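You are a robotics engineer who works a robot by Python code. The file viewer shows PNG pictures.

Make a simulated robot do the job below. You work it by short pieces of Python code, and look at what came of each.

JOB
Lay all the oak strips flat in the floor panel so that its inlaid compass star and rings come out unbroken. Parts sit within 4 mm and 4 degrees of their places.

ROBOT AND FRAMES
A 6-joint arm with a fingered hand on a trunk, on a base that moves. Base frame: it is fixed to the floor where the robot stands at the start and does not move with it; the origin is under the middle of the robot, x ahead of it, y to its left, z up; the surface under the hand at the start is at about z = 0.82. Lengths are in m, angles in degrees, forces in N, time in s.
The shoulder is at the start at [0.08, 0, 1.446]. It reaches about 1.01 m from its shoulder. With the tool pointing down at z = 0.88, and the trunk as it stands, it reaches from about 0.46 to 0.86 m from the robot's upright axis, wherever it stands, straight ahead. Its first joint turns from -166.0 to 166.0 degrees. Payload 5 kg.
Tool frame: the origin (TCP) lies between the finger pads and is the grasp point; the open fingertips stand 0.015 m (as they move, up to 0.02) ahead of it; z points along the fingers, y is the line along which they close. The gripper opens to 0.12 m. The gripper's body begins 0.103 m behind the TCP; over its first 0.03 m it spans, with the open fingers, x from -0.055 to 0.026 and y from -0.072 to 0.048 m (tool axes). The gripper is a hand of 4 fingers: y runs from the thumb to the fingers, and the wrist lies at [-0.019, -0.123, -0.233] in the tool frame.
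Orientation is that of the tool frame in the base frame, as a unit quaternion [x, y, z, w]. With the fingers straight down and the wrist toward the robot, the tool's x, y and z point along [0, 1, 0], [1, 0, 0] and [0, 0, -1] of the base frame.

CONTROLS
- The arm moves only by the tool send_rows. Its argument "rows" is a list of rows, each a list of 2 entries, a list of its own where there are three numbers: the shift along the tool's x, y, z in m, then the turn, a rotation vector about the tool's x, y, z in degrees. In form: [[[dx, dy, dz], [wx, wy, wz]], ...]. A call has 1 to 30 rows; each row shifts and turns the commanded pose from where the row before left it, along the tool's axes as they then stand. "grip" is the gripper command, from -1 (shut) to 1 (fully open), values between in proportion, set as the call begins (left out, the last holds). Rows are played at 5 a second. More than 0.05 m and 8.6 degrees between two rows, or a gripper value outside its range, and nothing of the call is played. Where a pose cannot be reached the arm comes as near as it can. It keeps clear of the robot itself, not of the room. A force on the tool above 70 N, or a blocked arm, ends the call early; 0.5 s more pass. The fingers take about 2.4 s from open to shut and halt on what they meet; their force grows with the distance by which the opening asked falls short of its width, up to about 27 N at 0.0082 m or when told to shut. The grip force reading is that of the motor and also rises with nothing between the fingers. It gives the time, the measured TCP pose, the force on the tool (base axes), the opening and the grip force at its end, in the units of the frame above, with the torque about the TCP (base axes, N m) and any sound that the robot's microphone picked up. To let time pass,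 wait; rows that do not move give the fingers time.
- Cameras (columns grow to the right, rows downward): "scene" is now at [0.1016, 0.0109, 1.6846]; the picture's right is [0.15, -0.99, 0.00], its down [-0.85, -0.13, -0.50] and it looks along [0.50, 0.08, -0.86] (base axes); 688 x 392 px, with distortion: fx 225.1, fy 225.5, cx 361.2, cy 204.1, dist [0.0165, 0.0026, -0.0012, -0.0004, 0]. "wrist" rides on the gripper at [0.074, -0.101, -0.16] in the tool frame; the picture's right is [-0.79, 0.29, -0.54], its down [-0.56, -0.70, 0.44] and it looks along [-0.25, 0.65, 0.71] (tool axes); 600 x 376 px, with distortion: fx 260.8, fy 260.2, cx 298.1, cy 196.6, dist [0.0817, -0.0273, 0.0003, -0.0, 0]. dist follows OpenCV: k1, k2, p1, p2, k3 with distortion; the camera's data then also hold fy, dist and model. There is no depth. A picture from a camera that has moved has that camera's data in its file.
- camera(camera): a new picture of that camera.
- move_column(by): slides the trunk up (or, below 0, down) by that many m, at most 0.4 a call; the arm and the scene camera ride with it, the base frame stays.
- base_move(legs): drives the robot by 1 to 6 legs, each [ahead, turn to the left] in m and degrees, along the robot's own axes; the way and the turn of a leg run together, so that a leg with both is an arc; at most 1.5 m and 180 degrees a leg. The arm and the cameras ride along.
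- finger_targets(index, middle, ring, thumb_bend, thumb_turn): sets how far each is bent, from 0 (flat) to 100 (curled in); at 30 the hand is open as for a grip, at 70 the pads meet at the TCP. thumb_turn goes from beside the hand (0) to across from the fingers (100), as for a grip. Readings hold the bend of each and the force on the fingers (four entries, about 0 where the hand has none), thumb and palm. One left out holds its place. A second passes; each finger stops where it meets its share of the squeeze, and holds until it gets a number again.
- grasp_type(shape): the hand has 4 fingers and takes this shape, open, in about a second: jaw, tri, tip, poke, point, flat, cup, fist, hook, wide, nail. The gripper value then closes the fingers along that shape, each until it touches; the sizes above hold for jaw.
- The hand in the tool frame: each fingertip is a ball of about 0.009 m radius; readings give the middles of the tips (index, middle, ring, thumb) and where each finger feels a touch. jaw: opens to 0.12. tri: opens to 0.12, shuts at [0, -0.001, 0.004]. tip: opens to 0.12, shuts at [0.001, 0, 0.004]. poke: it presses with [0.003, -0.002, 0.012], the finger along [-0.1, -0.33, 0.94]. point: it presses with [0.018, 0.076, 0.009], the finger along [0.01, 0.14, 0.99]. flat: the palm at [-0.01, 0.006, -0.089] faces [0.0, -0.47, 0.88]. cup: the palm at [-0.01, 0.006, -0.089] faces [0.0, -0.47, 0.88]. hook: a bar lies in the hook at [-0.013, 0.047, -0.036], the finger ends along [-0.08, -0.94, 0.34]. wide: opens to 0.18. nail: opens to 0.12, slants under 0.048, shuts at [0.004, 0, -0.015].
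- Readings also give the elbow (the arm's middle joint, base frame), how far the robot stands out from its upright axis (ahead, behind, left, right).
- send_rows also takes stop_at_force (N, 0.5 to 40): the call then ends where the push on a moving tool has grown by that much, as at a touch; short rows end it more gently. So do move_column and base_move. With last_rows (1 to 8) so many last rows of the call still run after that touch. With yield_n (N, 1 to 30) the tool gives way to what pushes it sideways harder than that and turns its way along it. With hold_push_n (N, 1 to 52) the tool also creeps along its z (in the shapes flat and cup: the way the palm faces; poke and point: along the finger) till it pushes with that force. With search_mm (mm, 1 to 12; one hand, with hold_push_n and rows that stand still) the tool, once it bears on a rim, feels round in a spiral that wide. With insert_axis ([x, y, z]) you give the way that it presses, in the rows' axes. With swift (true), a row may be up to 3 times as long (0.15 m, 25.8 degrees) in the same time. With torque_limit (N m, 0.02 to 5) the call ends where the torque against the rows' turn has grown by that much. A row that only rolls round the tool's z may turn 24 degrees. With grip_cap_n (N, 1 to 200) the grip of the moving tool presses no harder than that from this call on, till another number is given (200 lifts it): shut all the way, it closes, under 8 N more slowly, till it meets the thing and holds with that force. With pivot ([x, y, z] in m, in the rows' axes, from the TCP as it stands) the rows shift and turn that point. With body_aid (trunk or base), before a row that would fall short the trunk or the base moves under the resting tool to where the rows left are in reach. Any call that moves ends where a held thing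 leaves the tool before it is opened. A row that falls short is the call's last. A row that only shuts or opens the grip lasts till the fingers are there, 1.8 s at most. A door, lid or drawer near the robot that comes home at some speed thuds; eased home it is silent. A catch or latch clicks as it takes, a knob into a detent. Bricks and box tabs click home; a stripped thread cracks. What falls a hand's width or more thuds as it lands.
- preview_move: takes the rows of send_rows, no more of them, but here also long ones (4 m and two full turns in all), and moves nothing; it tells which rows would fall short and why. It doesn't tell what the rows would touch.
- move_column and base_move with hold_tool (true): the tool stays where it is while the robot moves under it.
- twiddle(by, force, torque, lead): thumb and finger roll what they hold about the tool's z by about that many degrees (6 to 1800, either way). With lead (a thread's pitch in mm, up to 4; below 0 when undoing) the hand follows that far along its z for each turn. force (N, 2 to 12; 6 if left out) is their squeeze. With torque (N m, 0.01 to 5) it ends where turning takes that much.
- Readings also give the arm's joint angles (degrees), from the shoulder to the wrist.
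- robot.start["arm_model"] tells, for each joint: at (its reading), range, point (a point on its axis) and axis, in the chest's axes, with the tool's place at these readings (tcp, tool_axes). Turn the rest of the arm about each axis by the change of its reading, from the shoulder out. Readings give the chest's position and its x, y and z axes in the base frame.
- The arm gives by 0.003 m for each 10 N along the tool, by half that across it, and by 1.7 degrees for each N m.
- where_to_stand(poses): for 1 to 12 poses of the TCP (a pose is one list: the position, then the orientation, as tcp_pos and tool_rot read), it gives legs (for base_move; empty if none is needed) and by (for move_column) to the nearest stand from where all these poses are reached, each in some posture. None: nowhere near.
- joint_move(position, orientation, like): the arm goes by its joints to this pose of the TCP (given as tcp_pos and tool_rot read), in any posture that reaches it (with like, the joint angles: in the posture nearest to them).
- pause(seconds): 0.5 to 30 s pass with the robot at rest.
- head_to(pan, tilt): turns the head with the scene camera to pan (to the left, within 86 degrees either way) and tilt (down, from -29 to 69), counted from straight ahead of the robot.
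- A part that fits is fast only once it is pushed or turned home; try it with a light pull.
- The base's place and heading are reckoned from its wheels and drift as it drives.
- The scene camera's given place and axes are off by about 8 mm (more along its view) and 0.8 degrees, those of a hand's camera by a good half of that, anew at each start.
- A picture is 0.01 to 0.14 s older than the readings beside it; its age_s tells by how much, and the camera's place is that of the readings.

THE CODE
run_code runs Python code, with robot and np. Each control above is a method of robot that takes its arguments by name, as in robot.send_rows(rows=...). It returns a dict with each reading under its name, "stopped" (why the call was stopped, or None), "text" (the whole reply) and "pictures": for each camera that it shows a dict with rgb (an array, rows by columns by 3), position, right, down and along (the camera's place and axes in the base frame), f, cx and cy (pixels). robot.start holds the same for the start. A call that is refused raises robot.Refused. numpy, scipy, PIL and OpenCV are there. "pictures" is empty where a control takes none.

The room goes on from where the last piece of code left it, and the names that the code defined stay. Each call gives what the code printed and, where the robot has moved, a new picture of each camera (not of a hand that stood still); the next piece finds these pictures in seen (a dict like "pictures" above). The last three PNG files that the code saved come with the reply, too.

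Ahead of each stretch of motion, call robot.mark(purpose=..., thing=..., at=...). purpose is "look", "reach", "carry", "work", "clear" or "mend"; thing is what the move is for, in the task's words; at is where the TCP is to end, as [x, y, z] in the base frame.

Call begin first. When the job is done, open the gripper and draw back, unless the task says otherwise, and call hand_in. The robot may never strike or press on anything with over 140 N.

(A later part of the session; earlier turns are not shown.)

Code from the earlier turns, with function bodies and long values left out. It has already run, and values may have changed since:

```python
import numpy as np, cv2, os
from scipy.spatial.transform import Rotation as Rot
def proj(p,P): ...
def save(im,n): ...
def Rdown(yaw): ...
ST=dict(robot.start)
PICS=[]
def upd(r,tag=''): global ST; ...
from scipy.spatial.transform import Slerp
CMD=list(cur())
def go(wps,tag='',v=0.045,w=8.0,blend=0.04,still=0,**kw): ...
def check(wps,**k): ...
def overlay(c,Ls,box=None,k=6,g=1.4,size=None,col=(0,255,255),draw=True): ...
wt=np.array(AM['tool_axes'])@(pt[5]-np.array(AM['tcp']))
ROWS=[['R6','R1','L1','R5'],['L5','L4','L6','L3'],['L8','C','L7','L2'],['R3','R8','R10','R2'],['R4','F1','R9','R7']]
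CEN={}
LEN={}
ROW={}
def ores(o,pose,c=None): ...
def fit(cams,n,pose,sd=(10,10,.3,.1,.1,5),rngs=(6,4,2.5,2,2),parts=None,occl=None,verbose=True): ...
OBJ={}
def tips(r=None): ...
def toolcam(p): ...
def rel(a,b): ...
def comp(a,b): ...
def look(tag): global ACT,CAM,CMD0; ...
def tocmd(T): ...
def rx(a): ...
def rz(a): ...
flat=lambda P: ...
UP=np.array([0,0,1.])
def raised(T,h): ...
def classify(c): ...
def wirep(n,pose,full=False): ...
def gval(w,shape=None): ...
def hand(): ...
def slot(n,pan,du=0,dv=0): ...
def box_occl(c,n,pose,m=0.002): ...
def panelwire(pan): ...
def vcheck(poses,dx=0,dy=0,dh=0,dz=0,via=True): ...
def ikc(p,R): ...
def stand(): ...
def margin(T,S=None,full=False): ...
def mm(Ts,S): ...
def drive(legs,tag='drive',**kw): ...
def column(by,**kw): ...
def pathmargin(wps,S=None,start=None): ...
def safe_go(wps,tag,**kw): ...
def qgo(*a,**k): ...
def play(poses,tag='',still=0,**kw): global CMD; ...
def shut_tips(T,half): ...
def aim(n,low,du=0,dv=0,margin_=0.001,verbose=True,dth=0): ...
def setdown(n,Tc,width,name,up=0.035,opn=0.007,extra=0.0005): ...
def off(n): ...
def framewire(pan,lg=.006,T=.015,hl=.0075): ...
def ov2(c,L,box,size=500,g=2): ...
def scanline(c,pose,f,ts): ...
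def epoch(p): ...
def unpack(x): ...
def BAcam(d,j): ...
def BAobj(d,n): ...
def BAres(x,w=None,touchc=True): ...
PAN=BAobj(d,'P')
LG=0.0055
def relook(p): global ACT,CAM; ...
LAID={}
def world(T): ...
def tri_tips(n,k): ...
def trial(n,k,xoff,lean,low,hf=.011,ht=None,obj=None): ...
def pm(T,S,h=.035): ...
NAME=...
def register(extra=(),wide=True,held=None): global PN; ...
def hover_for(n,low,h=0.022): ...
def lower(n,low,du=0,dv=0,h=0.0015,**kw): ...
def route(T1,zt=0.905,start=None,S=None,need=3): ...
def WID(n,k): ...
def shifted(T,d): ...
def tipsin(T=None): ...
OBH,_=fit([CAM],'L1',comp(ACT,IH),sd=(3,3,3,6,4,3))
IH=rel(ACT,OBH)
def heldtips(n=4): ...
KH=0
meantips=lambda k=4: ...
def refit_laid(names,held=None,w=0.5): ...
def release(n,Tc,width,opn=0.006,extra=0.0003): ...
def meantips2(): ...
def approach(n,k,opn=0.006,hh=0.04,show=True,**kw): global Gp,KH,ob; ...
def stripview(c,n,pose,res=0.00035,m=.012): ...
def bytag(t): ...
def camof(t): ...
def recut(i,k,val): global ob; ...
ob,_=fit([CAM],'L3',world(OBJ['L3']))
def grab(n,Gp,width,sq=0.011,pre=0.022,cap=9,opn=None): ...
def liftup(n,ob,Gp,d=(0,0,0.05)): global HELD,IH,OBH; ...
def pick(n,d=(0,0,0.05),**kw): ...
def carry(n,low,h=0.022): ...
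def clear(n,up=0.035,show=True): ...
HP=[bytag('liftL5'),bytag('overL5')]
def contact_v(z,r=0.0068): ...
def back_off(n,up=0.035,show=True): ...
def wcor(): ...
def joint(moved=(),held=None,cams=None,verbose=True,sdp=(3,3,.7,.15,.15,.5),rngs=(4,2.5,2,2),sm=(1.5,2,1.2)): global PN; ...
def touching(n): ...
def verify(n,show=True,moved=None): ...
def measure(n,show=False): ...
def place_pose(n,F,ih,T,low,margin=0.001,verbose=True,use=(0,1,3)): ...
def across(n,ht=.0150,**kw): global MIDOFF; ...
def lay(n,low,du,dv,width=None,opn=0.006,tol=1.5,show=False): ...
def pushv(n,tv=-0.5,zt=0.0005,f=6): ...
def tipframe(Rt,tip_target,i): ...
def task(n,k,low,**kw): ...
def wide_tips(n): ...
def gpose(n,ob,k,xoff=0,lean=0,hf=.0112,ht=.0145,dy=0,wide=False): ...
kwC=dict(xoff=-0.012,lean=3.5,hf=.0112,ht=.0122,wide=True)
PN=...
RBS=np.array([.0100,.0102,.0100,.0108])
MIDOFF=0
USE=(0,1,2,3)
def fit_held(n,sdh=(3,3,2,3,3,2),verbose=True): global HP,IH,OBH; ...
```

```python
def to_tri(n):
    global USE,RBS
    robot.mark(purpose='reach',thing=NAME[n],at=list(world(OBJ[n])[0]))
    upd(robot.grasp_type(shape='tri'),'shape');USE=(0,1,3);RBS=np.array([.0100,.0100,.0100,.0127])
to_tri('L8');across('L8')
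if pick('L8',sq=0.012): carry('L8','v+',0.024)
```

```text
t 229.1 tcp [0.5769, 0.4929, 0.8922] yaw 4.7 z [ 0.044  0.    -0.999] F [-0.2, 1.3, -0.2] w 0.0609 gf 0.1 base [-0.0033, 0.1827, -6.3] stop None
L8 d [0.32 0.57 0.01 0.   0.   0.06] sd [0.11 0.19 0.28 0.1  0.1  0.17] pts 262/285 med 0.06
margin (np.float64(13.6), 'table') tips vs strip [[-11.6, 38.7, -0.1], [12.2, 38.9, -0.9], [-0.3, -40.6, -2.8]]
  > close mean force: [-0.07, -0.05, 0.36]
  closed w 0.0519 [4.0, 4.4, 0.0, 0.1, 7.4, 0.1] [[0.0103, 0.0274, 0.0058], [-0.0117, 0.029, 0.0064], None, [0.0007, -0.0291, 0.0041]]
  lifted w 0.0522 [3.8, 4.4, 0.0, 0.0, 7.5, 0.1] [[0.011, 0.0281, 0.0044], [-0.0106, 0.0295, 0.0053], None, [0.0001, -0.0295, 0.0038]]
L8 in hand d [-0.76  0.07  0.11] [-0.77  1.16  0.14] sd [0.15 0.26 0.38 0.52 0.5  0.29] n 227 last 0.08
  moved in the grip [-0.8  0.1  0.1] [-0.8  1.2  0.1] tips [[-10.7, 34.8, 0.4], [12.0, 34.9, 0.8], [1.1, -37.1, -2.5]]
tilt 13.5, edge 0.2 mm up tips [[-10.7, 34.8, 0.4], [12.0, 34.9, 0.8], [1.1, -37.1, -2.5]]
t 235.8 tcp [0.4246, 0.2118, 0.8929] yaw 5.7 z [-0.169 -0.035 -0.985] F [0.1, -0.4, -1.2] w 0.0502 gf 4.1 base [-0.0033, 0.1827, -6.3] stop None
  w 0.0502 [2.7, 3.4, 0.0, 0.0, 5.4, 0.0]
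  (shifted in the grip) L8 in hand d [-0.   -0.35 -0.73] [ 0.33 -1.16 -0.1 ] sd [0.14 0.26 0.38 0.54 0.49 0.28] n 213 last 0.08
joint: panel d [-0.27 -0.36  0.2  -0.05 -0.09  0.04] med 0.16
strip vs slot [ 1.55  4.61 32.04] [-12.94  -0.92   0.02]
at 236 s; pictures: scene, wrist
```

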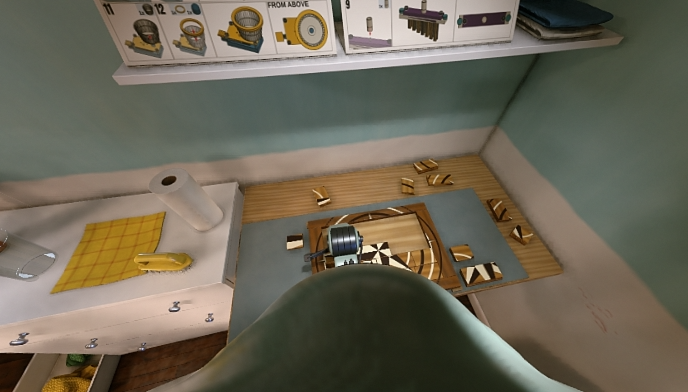

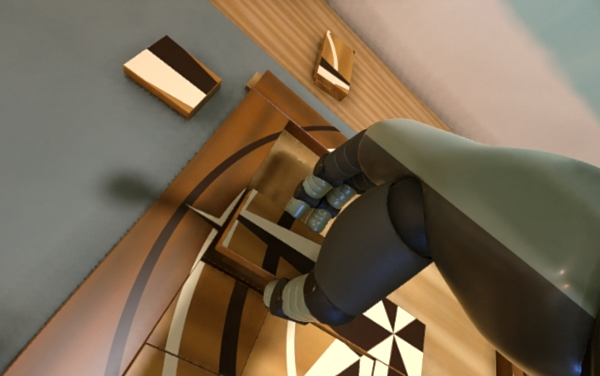

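```python
def lineup(n,low,du,dv,h=0.0205):
    Tc=aim(n,low,du,dv);play([raised(Tc,h+.001),raised(Tc,h)],'lineup');look('line'+n);measure(n)
def lay_across(n,du,dv,tv,line=False):
    if line: lineup(n,'v+',du,dv)
    if lay(n,'v+',du,dv,width=0.056):
        if abs(off(n)[0])<2 and tv-1<off(n)[1]<6:
            if off(n)[1]>tv+0.6: pushv(n,tv)
            if off(n)[1]<tv+1.3: back_off(n);return True
    return False
lay_across('L8',0.1,0.2,-0.4,line=True)
```

```text
tilt 13.3, edge 0.2 mm up tips [[-10.5, 34.8, 0.2], [12.2, 34.8, 0.3], [1.1, -36.7, -2.1]]
  to go (u,v,w) [ -1.45   0.63 -24.62] [-0.36  0.91 -0.13]
  (shifted in the grip) L8 in hand d [ 0.05  0.54 -0.29] [-0.11 -0.16 -0.09] sd [0.13 0.26 0.38 0.52 0.48 0.27] n 218 last 0.07
joint: panel d [ 0.21  0.37  0.33 -0.   -0.04 -0.03] med 0.16
strip vs slot [ 0.36  5.94 27.29] [-13.48  -0.62  -0.  ]
tilt 13.7, edge 0.2 mm up tips [[-10.5, 33.9, 0.2], [11.8, 34.8, 0.1], [0.4, -36.9, -2.7]]
  to go (u,v,w) [ -0.26  -0.52 -19.67] [-0.22  0.61 -0.07]
t 238.5 tcp [0.4242, 0.2144, 0.8708] yaw 5.9 z [-0.181 -0.011 -0.983] F [-0.7, 0.0, -1.5] w 0.0503 gf 5.8 base [-0.0033, 0.1827, -6.3] stop None
L8 in hand d [ 0.13  0.   -0.11] [-0.15  0.07  0.04] sd [0.11 0.24 0.34 0.38 0.36 0.21] n 444 last 0.11
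joint: panel d [ 0.25 -1.11 -0.3  -0.03 -0.06 -0.01] med 0.15
strip vs slot [-0.24  5.4   8.86] [-13.93   0.49   0.16]
tilt 13.6, edge 0.2 mm up tips [[-11.0, 34.1, 0.7], [12.0, 34.7, 0.6], [-0.2, -36.5, -2.4]]
  to go (u,v,w) [ 0.34 -0.03 -1.29] [ 0.33 -0.5  -0.1 ]
  > open mean force: [-0.03, 0.02, -0.1]
  w 0.062 [0.1, 0.1, 0.1, 0.0, 0.0, 0.0] None
joint: panel d [-0.21  0.91  0.18 -0.09 -0.12 -0.02] med 0.15
   L8  u -0.21 v  2.32 th -0.89  sd [0.09 0.11 0.16] n 262 med 0.09
   flatness: w -0.9(0.8) roll 0.6(0.8) pitch 0.4(0.8) med 0.07 n 261/268
push -10.6 mm, dz 0.8
   [0.3, 1.4, 0.1, 0.1, 0.1, 0.0] [2.0, 0.6, 1.3] [[0.0112, 0.0317, 0.0061], [-0.0112, 0.0378, 0.0124], None, None]
joint: panel d [-0.15  0.51  0.45 -0.13 -0.02  0.11] med 0.14
   R6  u -0.39 v -0.99 th -0.01  sd [0.25 0.34 0.42] n 59 med 0.07
   R1  u -0.76 v -0.44 th -0.13  sd [1.5 2.  1.2] n 1 med 9.00
   L5  u -0.62 v -1.94 th -0.07  sd [0.12 0.21 0.18] n 218 med 0.16
   L4  u -1.46 v -1.34 th -0.49  sd [0.2  0.2  0.26] n 154 med 0.16
   C   u  0.09 v  0.69 th -0.30  sd [0.28 0.21 0.2 ] n 289 med 0.12
   L8  u -0.20 v -1.62 th -0.16  sd [0.11 0.14 0.16] n 256 med 0.09
   flatness: w -1.0(0.8) roll 0.7(0.8) pitch 0.3(0.8) med 0.07 n 251/256
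  tips behind the far face [8.8 9.6] [ 1.5  0.2 78.4 15.1]
joint: panel d [ 0.17  0.4   0.51 -0.15 -0.01  0.03] med 0.14
   R6  u -0.46 v -1.12 th -0.13  sd [0.24 0.31 0.38] n 78 med 0.11
   R1  u -0.76 v -0.44 th -0.13  sd [1.5 2.  1.2] n 1 med 9.00
   L5  u -0.63 v -1.96 th -0.07  sd [0.13 0.23 0.19] n 247 med 0.12
   L4  u -1.45 v -1.43 th -0.47  sd [0.2  0.21 0.27] n 168 med 0.18
   C   u  0.13 v  0.65 th -0.33  sd [0.28 0.26 0.25] n 259 med 0.15
   L8  u -0.21 v -1.32 th -0.33  sd [0.12 0.16 0.16] n 301 med 0.07
   flatness: w -0.6(1.0) roll 0.6(1.0) pitch 0.1(0.9) med 0.06 n 294/301
at 243 s; pictures: scene, wrist, a.png
```

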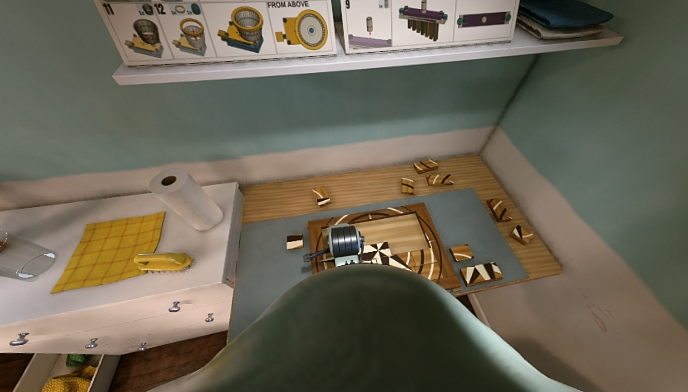

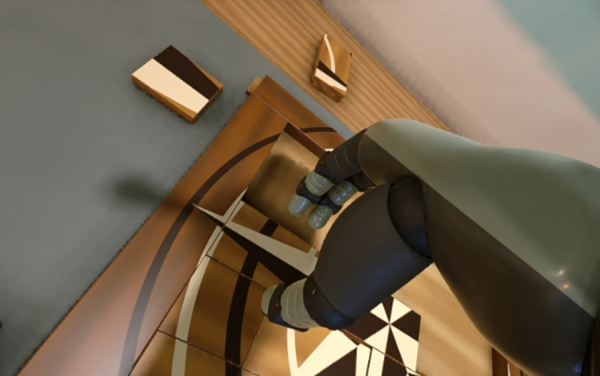

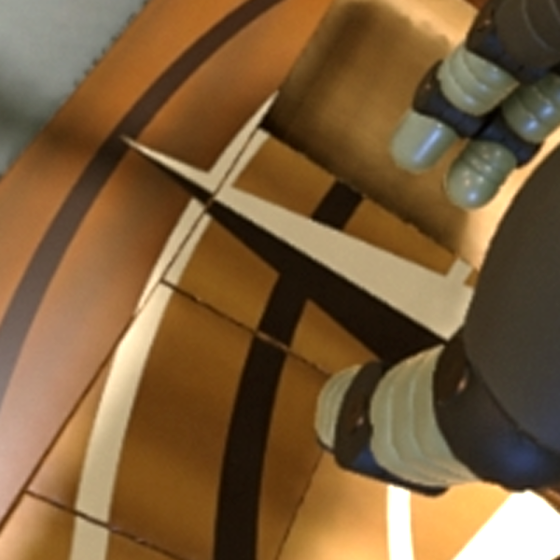

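```python
def contact_v(z,r=0.0082):
    a=r if z<=0 else np.sqrt(max(r*r-0.5*z*z,0));dz=z+0.0095
    b=LG+(r if dz<=0 else r*np.sqrt(1-(dz/0.0100)**2) if dz<0.0100 else -1)
    return max(a,b)
_joint=joint
def verify(n,show=True,moved=None):
    if n not in LAID:
        f,i=fit([CAM],n,slot(n,world(PAN),0,1.5),sd=(3,4,.05,.03,.03,2),verbose=False);LAID[n]=rel(world(PAN),f)
    mv=moved or touching(n);joint(mv,verbose=False)
    print('  ',' | '.join('%s %.1f %.1f %.1f'%(m,*off(m)) for m in mv))
    f6,i=fit([CAM],n,comp(PN,LAID[n]),sd=(3,3,5,5,5,2),rngs=(3,2),verbose=False)
    if i: print('   flatness: w %.1f(%.1f) roll %.1f(%.1f) pitch %.1f(%.1f)'%tuple(np.c_[i['d'],i['sd']][2:5].ravel()),'med %.2f n %d/%d'%(i['med'],i['n'],i['tot']))
    if show:
        uv=proj(CAM,comp(PN,LAID[n])[0]);g=min(2.5,150/np.percentile(CAM['rgb'][180:,150:330].mean(-1),80))
        save(overlay(CAM,panelwire(PN)[:1],box=(uv[0]-25,uv[1],100),size=480,g=g,draw=False),'a.png')
across('L7')
if pick('L7',sq=0.012):
    carry('L7','v+',0.024);joint(('C','L6','L1'),held='L7')
    lay_across('L7',0.0,1.2,-0.4)
```

```text
t 244.7 tcp [0.5068, 0.3811, 0.8927] yaw 6.0 z [ 0.046  0.007 -0.999] F [-0.6, -0.5, -0.2] w 0.061 gf 0.0 base [-0.0033, 0.1827, -6.3] stop None
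L7 d [ 0.9  -0.44 -0.01 -0.   -0.   -0.32] sd [0.28 0.22 0.29 0.1  0.1  0.44] pts 128/131 med 0.07
margin (np.float64(9.3), 'table') tips vs strip [[-11.1, 40.7, 0.2], [10.9, 38.8, -0.1], [0.5, -40.4, -3.7]]
  > close mean force: [-0.09, -0.01, 1.0]
  closed w 0.0531 [3.1, 5.0, 0.1, 0.0, 6.4, 0.0] [[0.0116, 0.0289, 0.0065], [-0.0112, 0.0314, 0.009], None, [0.0002, -0.0287, 0.0045]]
  lifted w 0.052 [3.7, 4.4, 0.1, 0.0, 6.9, 0.1] [[0.011, 0.0286, 0.0051], [-0.009, 0.0297, 0.0079], None, [-0.0003, -0.0291, 0.0045]]
L7 in hand d [-0.27  0.64  0.29] [-1.82  0.91 -0.24] sd [0.35 0.29 0.43 0.86 1.28 0.82] n 85 last 0.07
  moved in the grip [-0.3  0.6  0.3] [-1.8  0.9 -0.2] tips [[-10.7, 34.5, 1.7], [10.8, 35.1, 2.7], [0.4, -36.7, -3.8]]
tilt 14.7, edge 0.2 mm up tips [[-10.7, 34.5, 1.7], [10.8, 35.1, 2.7], [0.4, -36.7, -3.8]]
t 251.5 tcp [0.447, -0.007, 0.8934] yaw 6.3 z [-0.176 -0.032 -0.984] F [-0.5, 0.6, -0.5] w 0.0521 gf 7.8 base [-0.0033, 0.1827, -6.3] stop None
  w 0.0521 [3.4, 4.2, 0.0, 0.0, 6.8, 0.0]
L7 in hand d [ 0.09  0.13 -0.11] [ 0.16 -0.04 -0.07] sd [0.25 0.29 0.4  0.6  0.77 0.5 ] n 165 last 0.09
joint: panel d [-0.9  -1.35  0.38 -0.   -0.09 -0.19] med 0.25
strip vs slot [ 0.76  6.13 32.84] [-14.66   0.09   0.2 ]
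joint: panel d [ 0.07  0.06  0.33 -0.   -0.07  0.03] med 0.18
   C   u -0.16 v  0.85 th -0.06  sd [0.11 0.08 0.07] n 455 med 0.16
   L6  u -0.22 v  1.18 th  0.23  sd [0.1  0.1  0.11] n 376 med 0.19
   L1  u  0.01 v  1.14 th -0.26  sd [0.19 0.23 0.46] n 68 med 0.17
tilt 14.8, edge 0.2 mm up tips [[-10.8, 34.3, 1.7], [10.7, 35.0, 2.7], [0.4, -36.6, -3.9]]
  to go (u,v,w) [ -0.69   0.89 -24.75] [-0.15 -0.1  -0.15]
t 253.4 tcp [0.4476, -0.007, 0.869] yaw 6.3 z [-0.174 -0.036 -0.984] F [0.0, 0.5, -0.3] w 0.0521 gf 8.0 base [-0.0033, 0.1827, -6.3] stop None
L7 in hand d [ 0.05  0.04 -0.04] [ 0.06 -0.13 -0.12] sd [0.22 0.29 0.39 0.5  0.68 0.44] n 251 last 0.08
joint: panel d [ 0.46 -0.03 -0.11  0.09  0.03  0.06] med 0.20
strip vs slot [0.16 7.54 8.94] [-14.68  -0.33  -0.01]
tilt 15.4, edge 0.2 mm up tips [[-10.9, 34.3, 1.7], [10.5, 35.0, 2.7], [0.5, -36.3, -4.5]]
  to go (u,v,w) [-0.16 -0.35 -0.49] [-0.72  0.33 -0.03]
  > open mean force: [-0.25, -0.16, -0.03]
  w 0.0613 [0.0, 0.0, 0.0, 0.1, 0.0, 0.0] None
   L7 0.2 2.6 -0.5
   flatness: w -0.5(2.9) roll -0.6(2.2) pitch -1.3(2.0) med 0.07 n 114/116
push -9.7 mm, dz 1.4
   [0.5, 0.7, 0.1, 0.1, 0.1, 0.1] [1.3, 0.0, 0.7] [[0.0118, 0.034, 0.0088], [-0.0096, 0.0379, 0.0132], None, None]
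   R5 0.3 0.6 -0.6 | L1 -0.1 0.5 -0.1 | L6 -0.4 0.2 -0.2 | C -0.2 0.9 -0.0 | L7 0.5 -0.3 -0.4
   flatness: w -0.5(3.1) roll -0.4(2.3) pitch -1.4(2.1) med 0.07 n 102/106
  tips behind the far face [8.6 9.8] [ 0.1  0.2 79.3 17.7]
   R5 0.3 0.6 -0.6 | L1 -0.1 0.5 -0.3 | L6 -0.4 0.0 -0.3 | C -0.2 0.9 -0.1 | L7 0.6 -0.5 -0.5
   flatness: w -1.3(2.6) roll 0.2(2.2) pitch -0.1(2.1) med 0.09 n 133/152
at 258 s; pictures: scene, wrist, a.png
```

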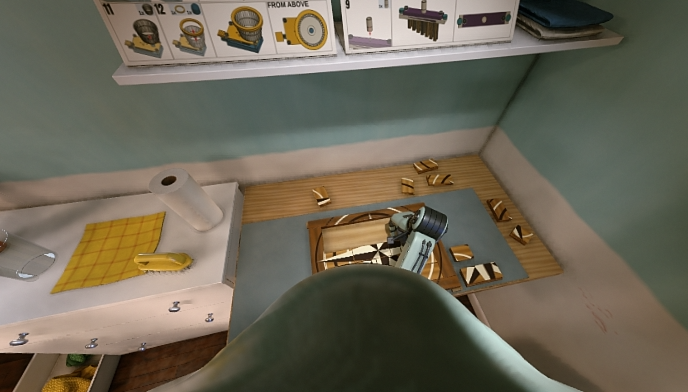

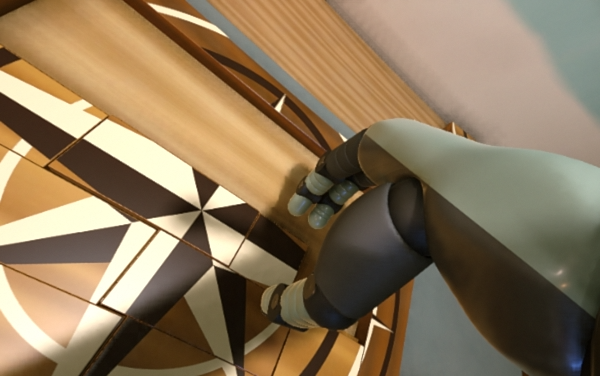

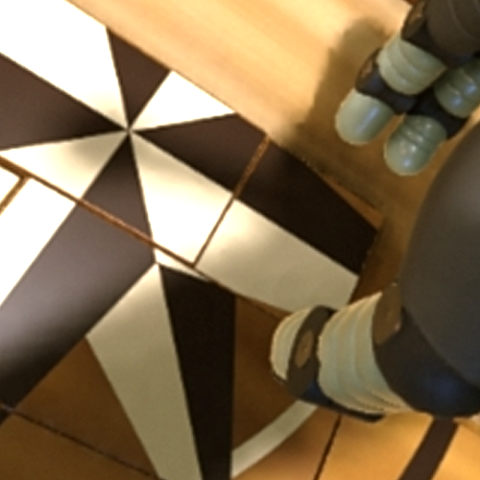

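```python
def nudge_u(n,side,tu,vofs=0.004,up=0.04,pitch=None):
    """push strip n by its end (side=+1: its right end, with the index) to offset tu"""
    Rt=ACT[1] if pitch is None else PN[1]@Rdown(90)@rx(pitch)
    i=0 if side>0 else 1;e=CEN[n][0]+side*LEN[n]/2;rs=0.0090;vv=CEN[n][1]+vofs
    P=(tips()@Rt.T@PN[1]);z=max(-0.003,0.0138-(P[3,2]-P[i,2]))
    A0=tocmd(tipframe(Rt,[e+off(n)[0]*1e-3+side*(rs+.004),vv,z],i));A1=tocmd(tipframe(Rt,[e+tu*1e-3+side*rs,vv,z],i))
    robot.mark(purpose='work',thing=NAME[n],at=list(A1[0]))
    safe_go([raised(A0,.022),raised(A0,.008)],'reach',v=.03,blend=.006)
    r=play([raised(A0,.003),A0,((A0[0]+A1[0])/2,A1[1]),A1],'push',stop_at_force=4);print('  ',ST['finger forces'],ST.get('touch'))
    robot.mark(purpose='clear',thing=NAME[n],at=list(A0[0]+UP*up))
    go([raised(A0,.004),raised(A0,up)],'up',v=.025,blend=.003);look('nudged'+n);verify(n,show=False,moved=[m for m in LAID if ROW[m]==ROW[n]])
nudge_u('L7',1,-1.1)
across('L2')
if pick('L2',sq=0.012):
    carry('L2','v+',0.024);joint(('C','L7','L3','L6'),held='L2')
```

```text
[0.4, 0.0, 0.0, 0.0, 0.0, 0.0] [[0.0216, 0.0443, -0.002], None, None, None]
   C -0.2 0.9 -0.0 | L8 -0.2 -1.3 -0.2 | L7 -0.1 -0.3 -0.3
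   flatness: w -3.3(1.8) roll 1.9(1.3) pitch 0.4(1.8) med 0.11 n 204/210
route margin -6.119757795208289
((np.float64(-6.6), 'body'), 8, 13) would fall short: row 8, 9, 10, 11, 12, 13 (row 8: the arm would meet the robot's body; short by 0.031 m and 1.0 degrees; another posture of the arm reaches the last pose; with body_aid the robot looks for a place from which the rows are in reach)
Traceback (most recent call last):
  File "code93", line 14, in <module>
    across('L2')
    ~~~~~~^^^^^^
  File "code75", line 5, in across
    approach(n,0,opn=-0.0008,hf=.0175,ht=ht,dy=-LG/2+0.0004,show=False,**kw)
    ~~~~~~~~^^^^^^^^^^^^^^^^^^^^^^^^^^^^^^^^^^^^^^^^^^^^^^^^^^^^^^^^^^^^^^^^
  File "code65", line 7, in approach
    safe_go(route(raised(g,hh)),'hover',grip=gval(WID(n,k)+opn));brief();look('hover'+n)
    ~~~~~~~^^^^^^^^^^^^^^^^^^^^^^^^^^^^^^^^^^^^^^^^^^^^^^^^^^^^^
  File "code37", line 13, in safe_go
    if not c.startswith('every'): raise RuntimeError('path not in reach')
                                  ^^^^^^^^^^^^^^^^^^^^^^^^^^^^^^^^^^^^^^^
RuntimeError: path not in reach
at 261 s; pictures: scene, wrist
```

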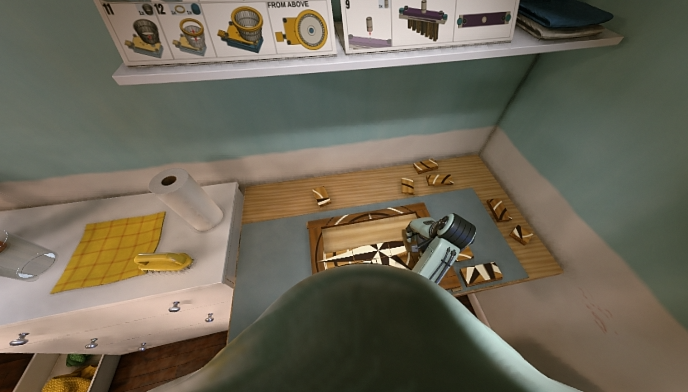

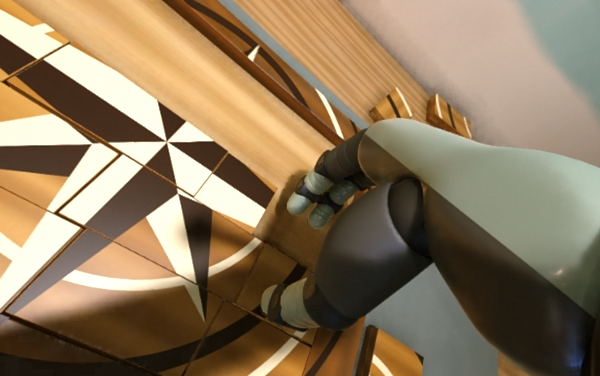

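```python
_route=route
def route(T1,zt=0.905,start=None,S=None,need=2.5):
    T0=start or CMD;S=stand() if S is None else S
    import io,contextlib
    with contextlib.redirect_stdout(io.StringIO()): w=_route(T1,zt,start,S,need)
    if min(margin(T,S) for T in w[:-1])>=min(need,margin(T1,S)-.5): return w
    sh=np.array([S[0],S[1]])+0.08*np.array([np.cos(np.radians(S[2])),np.sin(np.radians(S[2]))])
    W=[(T[0]+T[1]@wt)[:2]-sh for T in(T0,T1)];r=[np.linalg.norm(x) for x in W];a=[np.arctan2(x[1],x[0]) for x in W]
    sl=Slerp([0,1],Rot.from_matrix([T0[1],T1[1]]));wps=[]
    for t in np.linspace(0,1,15)[1:-1]:
        R=sl(t).as_matrix();z=T0[0][2]*(1-t)+T1[0][2]*t;z+=max(0,zt-z)*min(1,np.sin(np.pi*t)*1.6);an=a[0]*(1-t)+a[1]*t
        for dr in np.arange(0,.2,.005):
            rr=r[0]*(1-t)+r[1]*t+dr;T=(np.r_[sh+rr*np.array([np.cos(an),np.sin(an)])-(R@wt)[:2],z],R)
            if margin(T,S)>=need+.5: break
        wps.append(T)
    return wps+[T1]
g=gpose('L2',world(OBJ['L2']),0,hf=.0175,ht=.015,dy=-LG/2);w=route(raised(g,.04));print(np.round([T[0] for T in w],3),pathmargin(w),check(w+[g]))
L=np.vstack([wirep(m,comp(PN,LAID[m])) for m in('C','L7','L6')]+[panelwire(PN)])
save(np.hstack(ov2(CAM,L,(225,195,55),size=500,g=0.9)),'a.png')
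```

```text
[[ 0.442 -0.013  0.906]
 [ 0.463  0.04   0.905]
 [ 0.475  0.092  0.905]
 [ 0.478  0.144  0.905]
 [ 0.473  0.192  0.905]
 [ 0.462  0.236  0.905]
 [ 0.444  0.275  0.905]
 [ 0.421  0.309  0.905]
 [ 0.395  0.336  0.905]
 [ 0.37   0.36   0.905]
 [ 0.34   0.375  0.905]
 [ 0.307  0.378  0.902]
 [ 0.278  0.379  0.897]
 [ 0.252  0.375  0.892]] ((np.float64(2.4), 'body'), 11, 15) every row is in reach
at 261 s; pictures: scene, wrist, a.png
```

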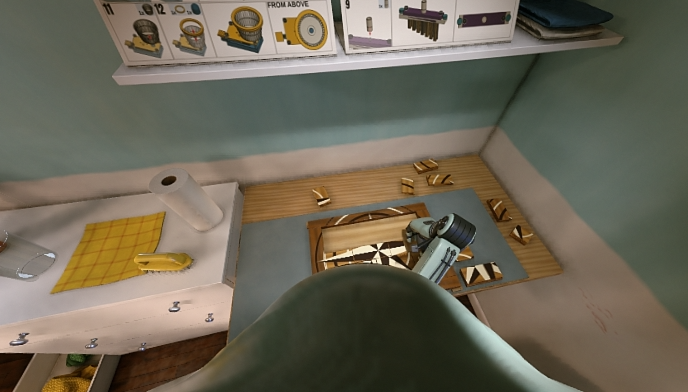

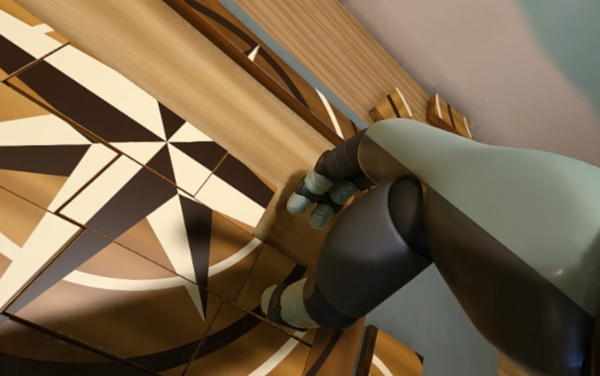

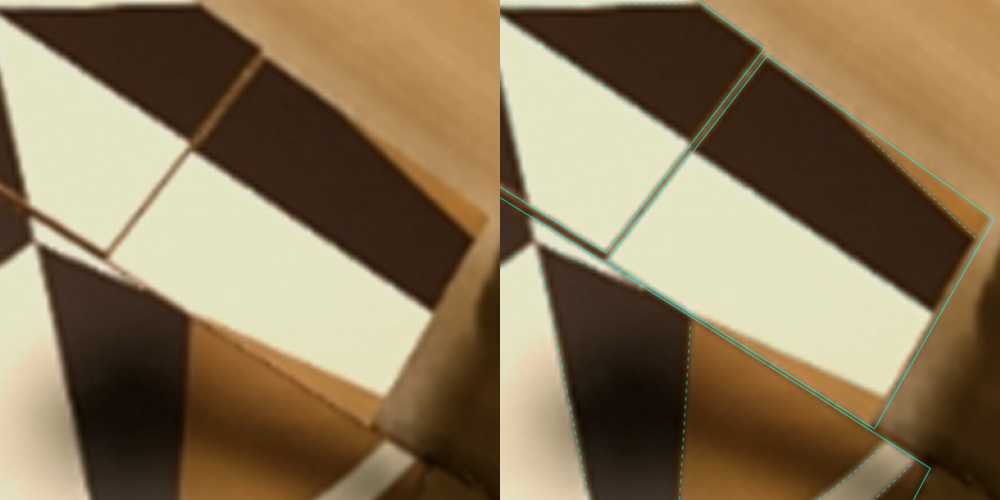

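```python
import inspect, time
names=[k for k,v in globals().items() if callable(v) and getattr(v,'__module__',None) in ('__main__',None,'builtins') and hasattr(v,'__code__')]
r=robot.camera(camera='scene');from PIL import Image
im=Image.fromarray(r['pictures']['scene']['rgb']);im=im.resize((im.width*2,im.height*2),Image.LANCZOS);im.save('s.png')
r=robot.camera(camera='wrist');im=Image.fromarray(r['pictures']['wrist']['rgb']);im=im.resize((im.width*2,im.height*2),Image.LANCZOS);im.save('w.png')
```

```text
at 261 s; pictures: s.png, w.png
```

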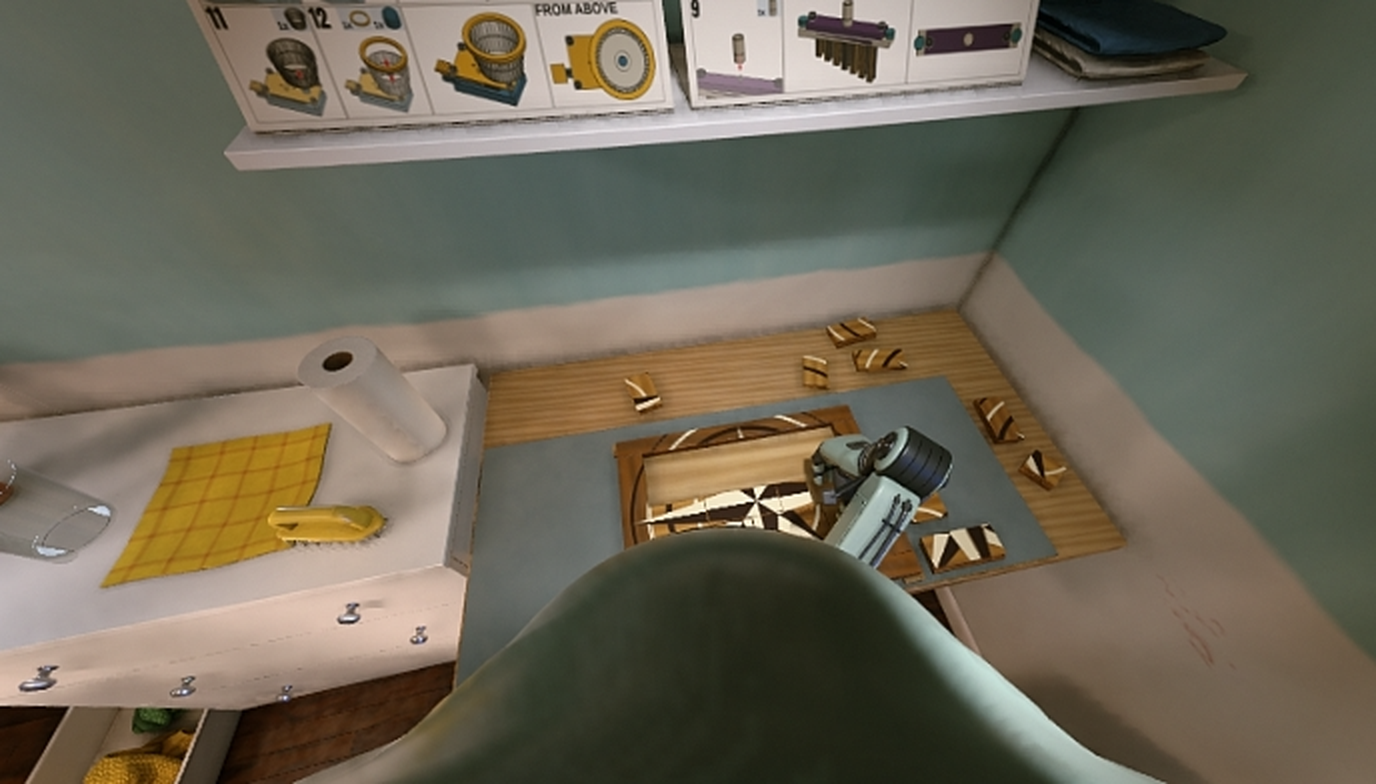

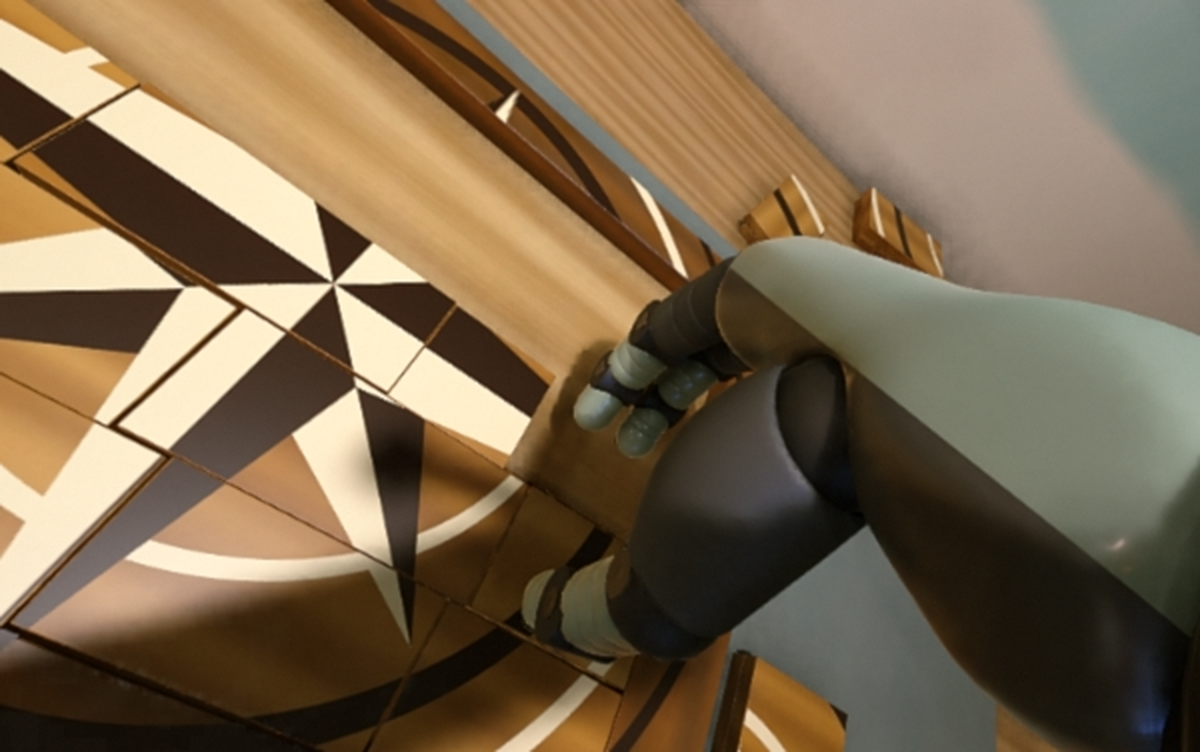

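```python
print({n:(np.round(np.array(CEN[n])*1e3,1).tolist(),round(LEN[n]*1e3,1)) for r_ in ROWS for n in r_})
```

```text
{'R6': ([-135.7, -114.0], 127.6), 'R1': ([-35.1, -114.0], 71.6), 'L1': ([55.8, -114.0], 108.3), 'R5': ([155.2, -114.0], 88.5), 'L5': ([-166.0, -57.0], 67.1), 'L4': ([-74.0, -57.0], 114.8), 'L6': ([51.2, -57.0], 133.7), 'L3': ([159.3, -57.0], 80.4), 'L8': ([-148.0, 0.0], 103.1), 'C': ([-26.0, 0.0], 138.7), 'L7': ([74.1, 0.0], 59.6), 'L2': ([152.2, 0.0], 94.6), 'R3': ([-156.8, 57.0], 85.5), 'R8': ([-81.8, 57.0], 62.5), 'R10': ([19.0, 57.0], 137.1), 'R2': ([144.0, 57.0], 110.9), 'R4': ([-141.0, 114.0], 117.0), 'F1': ([-33.0, 114.0], 97.0), 'R9': ([52.0, 114.0], 70.9), 'R7': ([144.0, 114.0], 111.1)}
at 261 s; pictures: none, as the robot has not moved
```

```python
across('L2')
save(overlay(CAM,wirep('L2',ob),size=500,g=2),'a.png')
```

```text
t 264.9 tcp [0.2523, 0.3737, 0.8927] yaw 5.3 z [ 0.052  0.007 -0.999] F [0.3, 0.0, -0.3] w 0.0609 gf 0.0 base [-0.0033, 0.1827, -6.3] stop None
L2 d [ 0.52  1.04 -0.02 -0.    0.   -0.04] sd [0.16 0.19 0.28 0.1  0.1  0.23] pts 197/221 med 0.06
margin (np.float64(8.7), 'body') tips vs strip [[-12.1, 39.9, -0.4], [12.2, 39.1, 0.2], [-1.0, -40.5, -3.2]]
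at 265 s; pictures: scene, wrist, a.png
```

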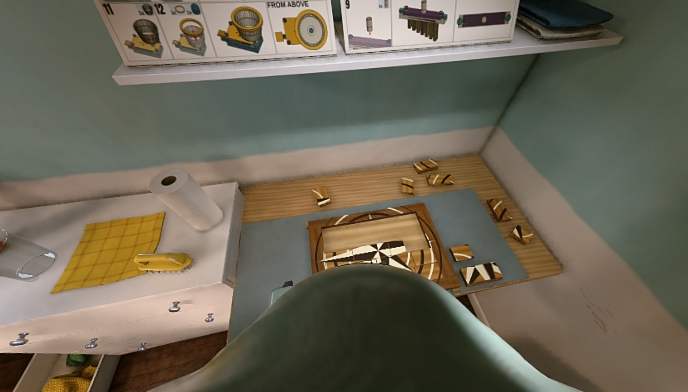

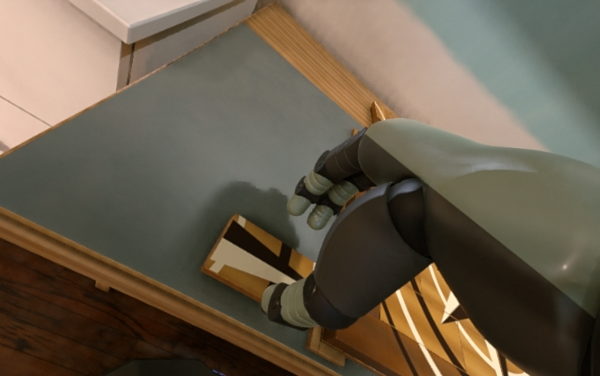

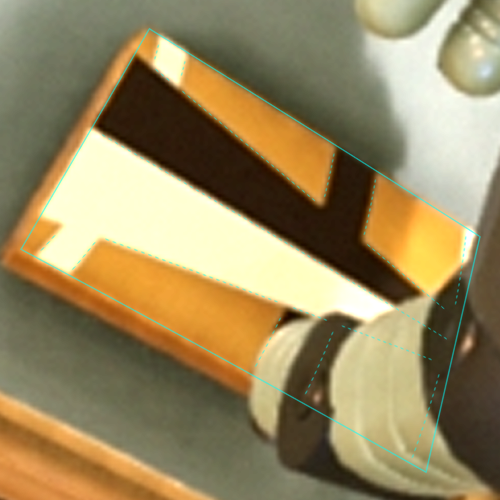

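```python
if pick('L2',sq=0.012):
    carry('L2','v+',0.024)
    joint(('C','L7','L3','L6'),held='L2')
    measure('L2',show=True)
```

```text
> close mean force: [0.01, -0.11, 1.19]
  closed w 0.0533 [4.5, 4.5, 0.0, 0.1, 7.6, 0.0] [[0.0119, 0.029, 0.0071], [-0.0109, 0.0306, 0.0103], None, [0.0, -0.0292, 0.0045]]
  lifted w 0.0525 [4.4, 4.3, 0.0, 0.0, 7.6, 0.0] [[0.0113, 0.0282, 0.0066], [-0.0106, 0.029, 0.0059], None, [0.0002, -0.0297, 0.0044]]
L2 in hand d [ 0.6   0.81 -0.5 ] [-0.5   1.5   0.35] sd [0.21 0.28 0.42 0.54 0.56 0.33] n 157 last 0.05
  moved in the grip [ 0.6  0.8 -0.5] [-0.5  1.5  0.3] tips [[-11.9, 34.8, -0.0], [11.2, 34.6, 2.1], [-0.8, -36.6, -1.9]]
tilt 13.1, edge 0.2 mm up tips [[-11.9, 34.8, -0.0], [11.2, 34.6, 2.1], [-0.8, -36.6, -1.9]]
t 272.8 tcp [0.4533, -0.0836, 0.8923] yaw 5.6 z [-0.166 -0.041 -0.985] F [-0.6, 1.1, -1.1] w 0.0522 gf 8.8 base [-0.0033, 0.1828, -6.3] stop None
  w 0.0522 [4.6, 4.1, 0.0, 0.0, 7.7, 0.0]
  (shifted in the grip) L2 in hand d [ 0.04 -0.52  0.51] [-0.53 -0.62 -0.38] sd [0.2  0.28 0.4  0.49 0.51 0.3 ] n 158 last 0.05
joint: panel d [-0.79 -0.6  -0.4   0.02 -0.    0.05] med 0.19
strip vs slot [ 0.89  5.45 32.01] [-13.5   -0.48  -0.31]
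joint: panel d [-0.01 -0.05 -0.44  0.05 -0.01  0.01] med 0.18
   C   u -0.18 v  1.00 th -0.07  sd [0.12 0.13 0.1 ] n 330 med 0.15
   L7  u -0.13 v -0.30 th -0.28  sd [0.22 0.12 0.25] n 210 med 0.13
   L3  u -0.07 v  0.25 th  0.18  sd [0.13 0.28 0.26] n 180 med 0.08
   L6  u -0.43 v  0.18 th -0.27  sd [0.1  0.11 0.1 ] n 366 med 0.26
L2 in hand d [ 0.01 -0.    0.  ] [-0.01 -0.02 -0.01] sd [0.2  0.28 0.4  0.49 0.51 0.3 ] n 158 last 0.05
joint: panel d [ 0.    0.   -0.44  0.05 -0.01 -0.  ] med 0.18
strip vs slot [ 0.91  5.48 32.03] [-13.54  -0.49  -0.34]
at 273 s; pictures: scene, wrist, a.png
```

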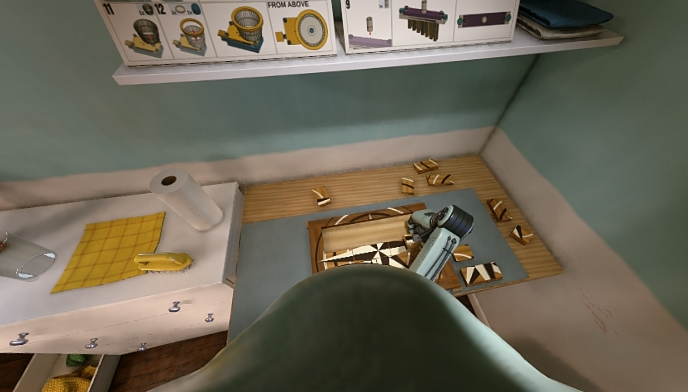

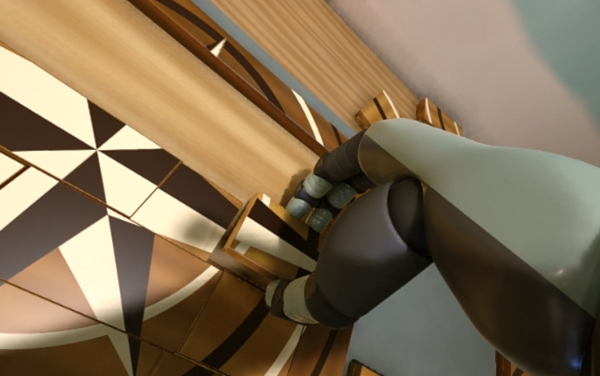

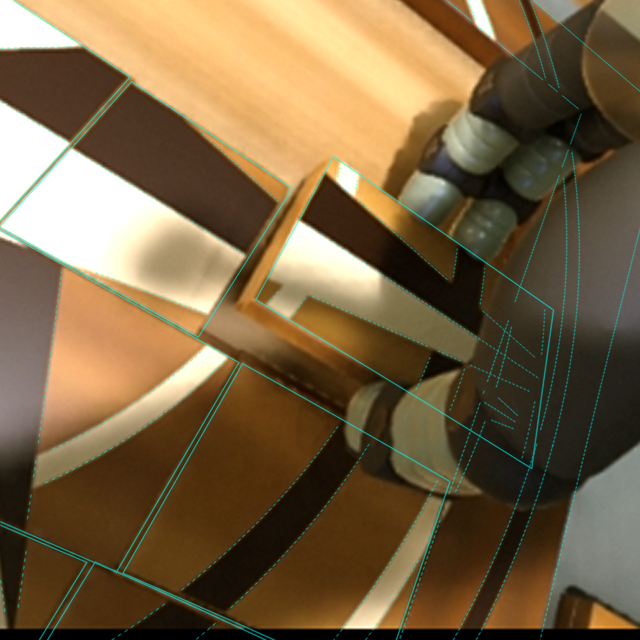

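```python
lineup('L2','v+',-0.2,1.0)
Tc=lower('L2','v+',-0.2,1.0,show=True);hand()
```

```text
tilt 13.8, edge 0.2 mm up tips [[-11.8, 35.1, -0.3], [10.9, 35.2, 1.8], [-0.6, -36.3, -2.6]]
  to go (u,v,w) [ -1.11   0.78 -24.36] [-0.26  0.53  0.28]
  (shifted in the grip) L2 in hand d [ 0.13  0.78 -1.33] [ 0.85 -0.88 -0.17] sd [0.19 0.28 0.41 0.52 0.53 0.3 ] n 154 last 0.07
joint: panel d [ 0.91 -0.49  0.05  0.02  0.02 -0.07] med 0.18
strip vs slot [ 0.13  6.71 26.86] [-13.19  -0.84  -0.3 ]
tilt 12.3, edge 0.2 mm up tips [[-12.1, 34.3, 0.7], [10.7, 34.5, 2.5], [-0.5, -36.8, -1.0]]
  to go (u,v,w) [ -0.33  -1.1  -19.94] [0.89 0.87 0.21]
t 275.5 tcp [0.4525, -0.0839, 0.8716] yaw 6.2 z [-0.156 -0.018 -0.988] F [0.0, 0.5, -0.5] w 0.0522 gf 8.9 base [-0.0033, 0.1828, -6.3] stop None
  (shifted in the grip) L2 in hand d [-0.45 -0.86  1.29] [-0.53  1.23 -0.06] sd [0.21 0.28 0.4  0.49 0.51 0.3 ] n 163 last 0.07
joint: panel d [-0.08  0.65  0.48  0.14  0.02  0.03] med 0.18
strip vs slot [-0.34  3.93 10.21] [-12.7    1.04  -0.08]
tilt 14.2, edge 0.2 mm up tips [[-12.2, 35.5, -0.4], [11.1, 35.4, 1.8], [0.1, -36.7, -3.2]]
  to go (u,v,w) [ 0.14  2.51 -2.34] [-1.5  -1.02  0.21]
  w 0.0522 gf 8.9 ff [3.6, 3.5, 0.0, 0.1, 6.1, 0.0] bend [53.0, 53.0, 100.0, 53.0, 100.0] 
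  tips [[0.0117, 0.0354, 0.0052], [-0.0116, 0.0352, 0.0035], [-0.0334, -0.0052, -0.0777], [-0.0002, -0.0375, 0.0035]] 
  touch [[0.0108, 0.0273, 0.0055], [-0.0098, 0.0296, 0.0058], None, [0.0007, -0.0292, 0.0043]] F [0.0, 0.5, -0.5]
at 276 s; pictures: scene, wrist, a.png
```

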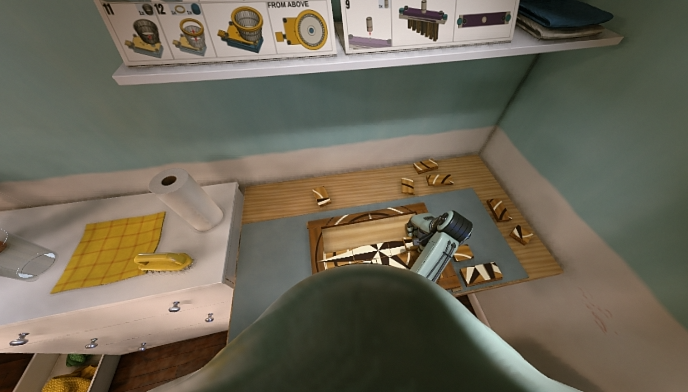

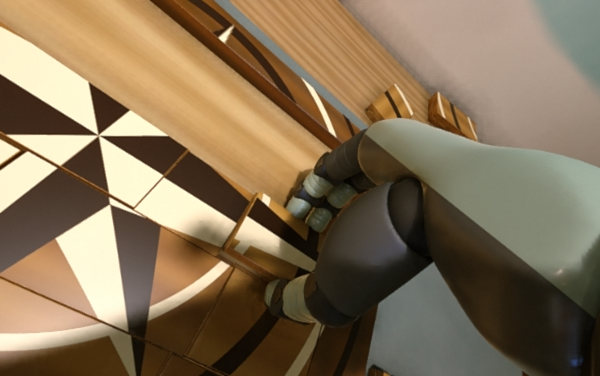

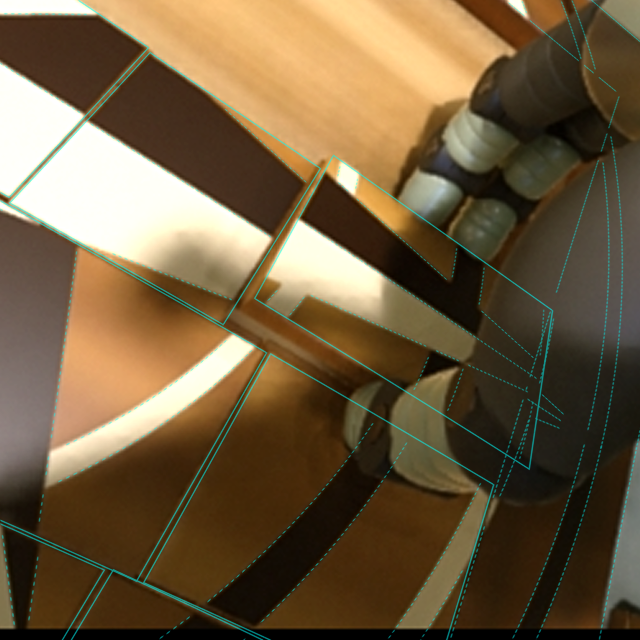

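```python
Tc=(Tc[0]-PN[1][:,1]*0.0008,Tc[1])
release('L2',Tc,0.056);verify('L2',show=True,moved=['L2'])
```

```text
> open mean force: [-0.25, -0.04, 0.0]
  w 0.062 [0.1, 0.0, 0.0, 0.1, 0.0, 0.0] None
   L2 -0.0 1.7 1.0
   flatness: w 0.2(1.3) roll -0.5(1.3) pitch 0.1(0.6) med 0.06 n 197/207
at 278 s; pictures: scene, wrist, a.png
```

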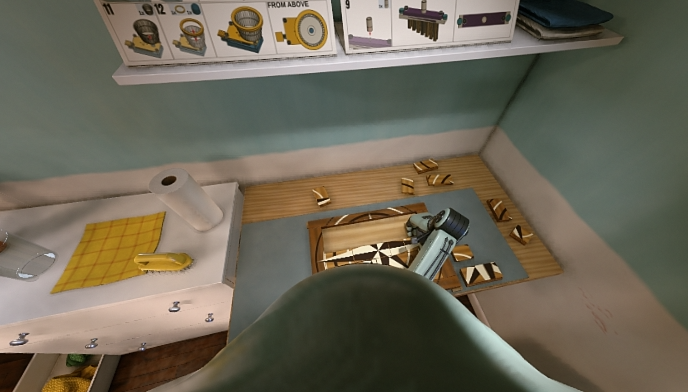

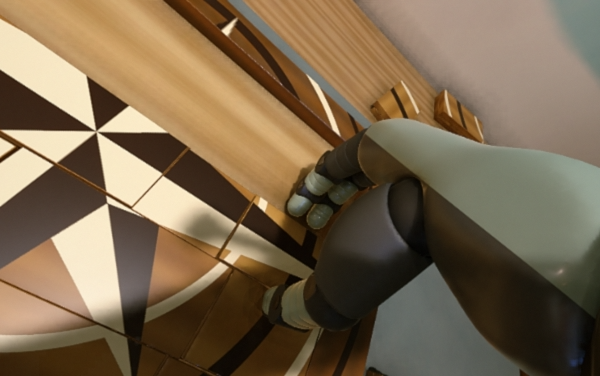

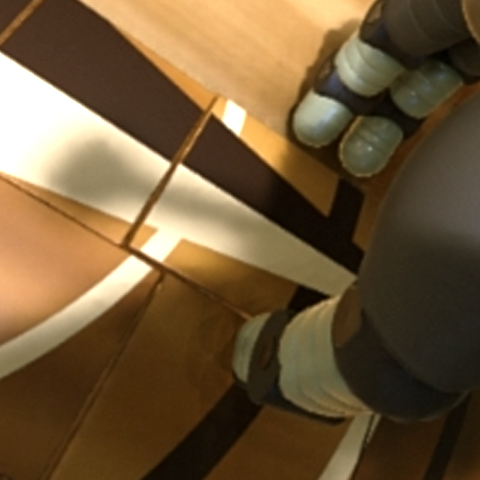

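```python
pushv('L2',-0.6)
if off('L2')[1]<0.7: back_off('L2')
```

```text
push -9.6 mm, dz 1.6
   [0.8, 0.3, 0.1, 0.0, 0.1, 0.0] [0.8, -0.3, 1.3] [[0.0108, 0.0359, 0.0102], None, None, None]
   R5 0.4 0.1 -0.4 | L1 -0.1 0.3 -0.3 | L3 -0.1 -0.7 0.0 | L6 -0.4 -0.1 -0.5 | L7 -0.1 -0.3 -0.3 | L2 -0.2 -0.9 0.1
   flatness: w -0.1(1.2) roll -0.2(1.2) pitch 0.2(0.7) med 0.07 n 198/203
  tips behind the far face [8.1 9.7] [ 0.4  1.1 79.2 17.5]
   R5 0.7 0.4 -0.1 | L1 -0.2 0.3 -0.3 | L3 -0.0 -0.6 -0.1 | L6 -0.4 -0.1 -0.4 | L7 -0.0 -0.2 -0.2 | L2 -0.2 -1.0 -0.1
   flatness: w -0.2(1.7) roll -0.5(1.6) pitch -0.0(0.8) med 0.06 n 236/243
at 280 s; pictures: scene, wrist, a.png
```

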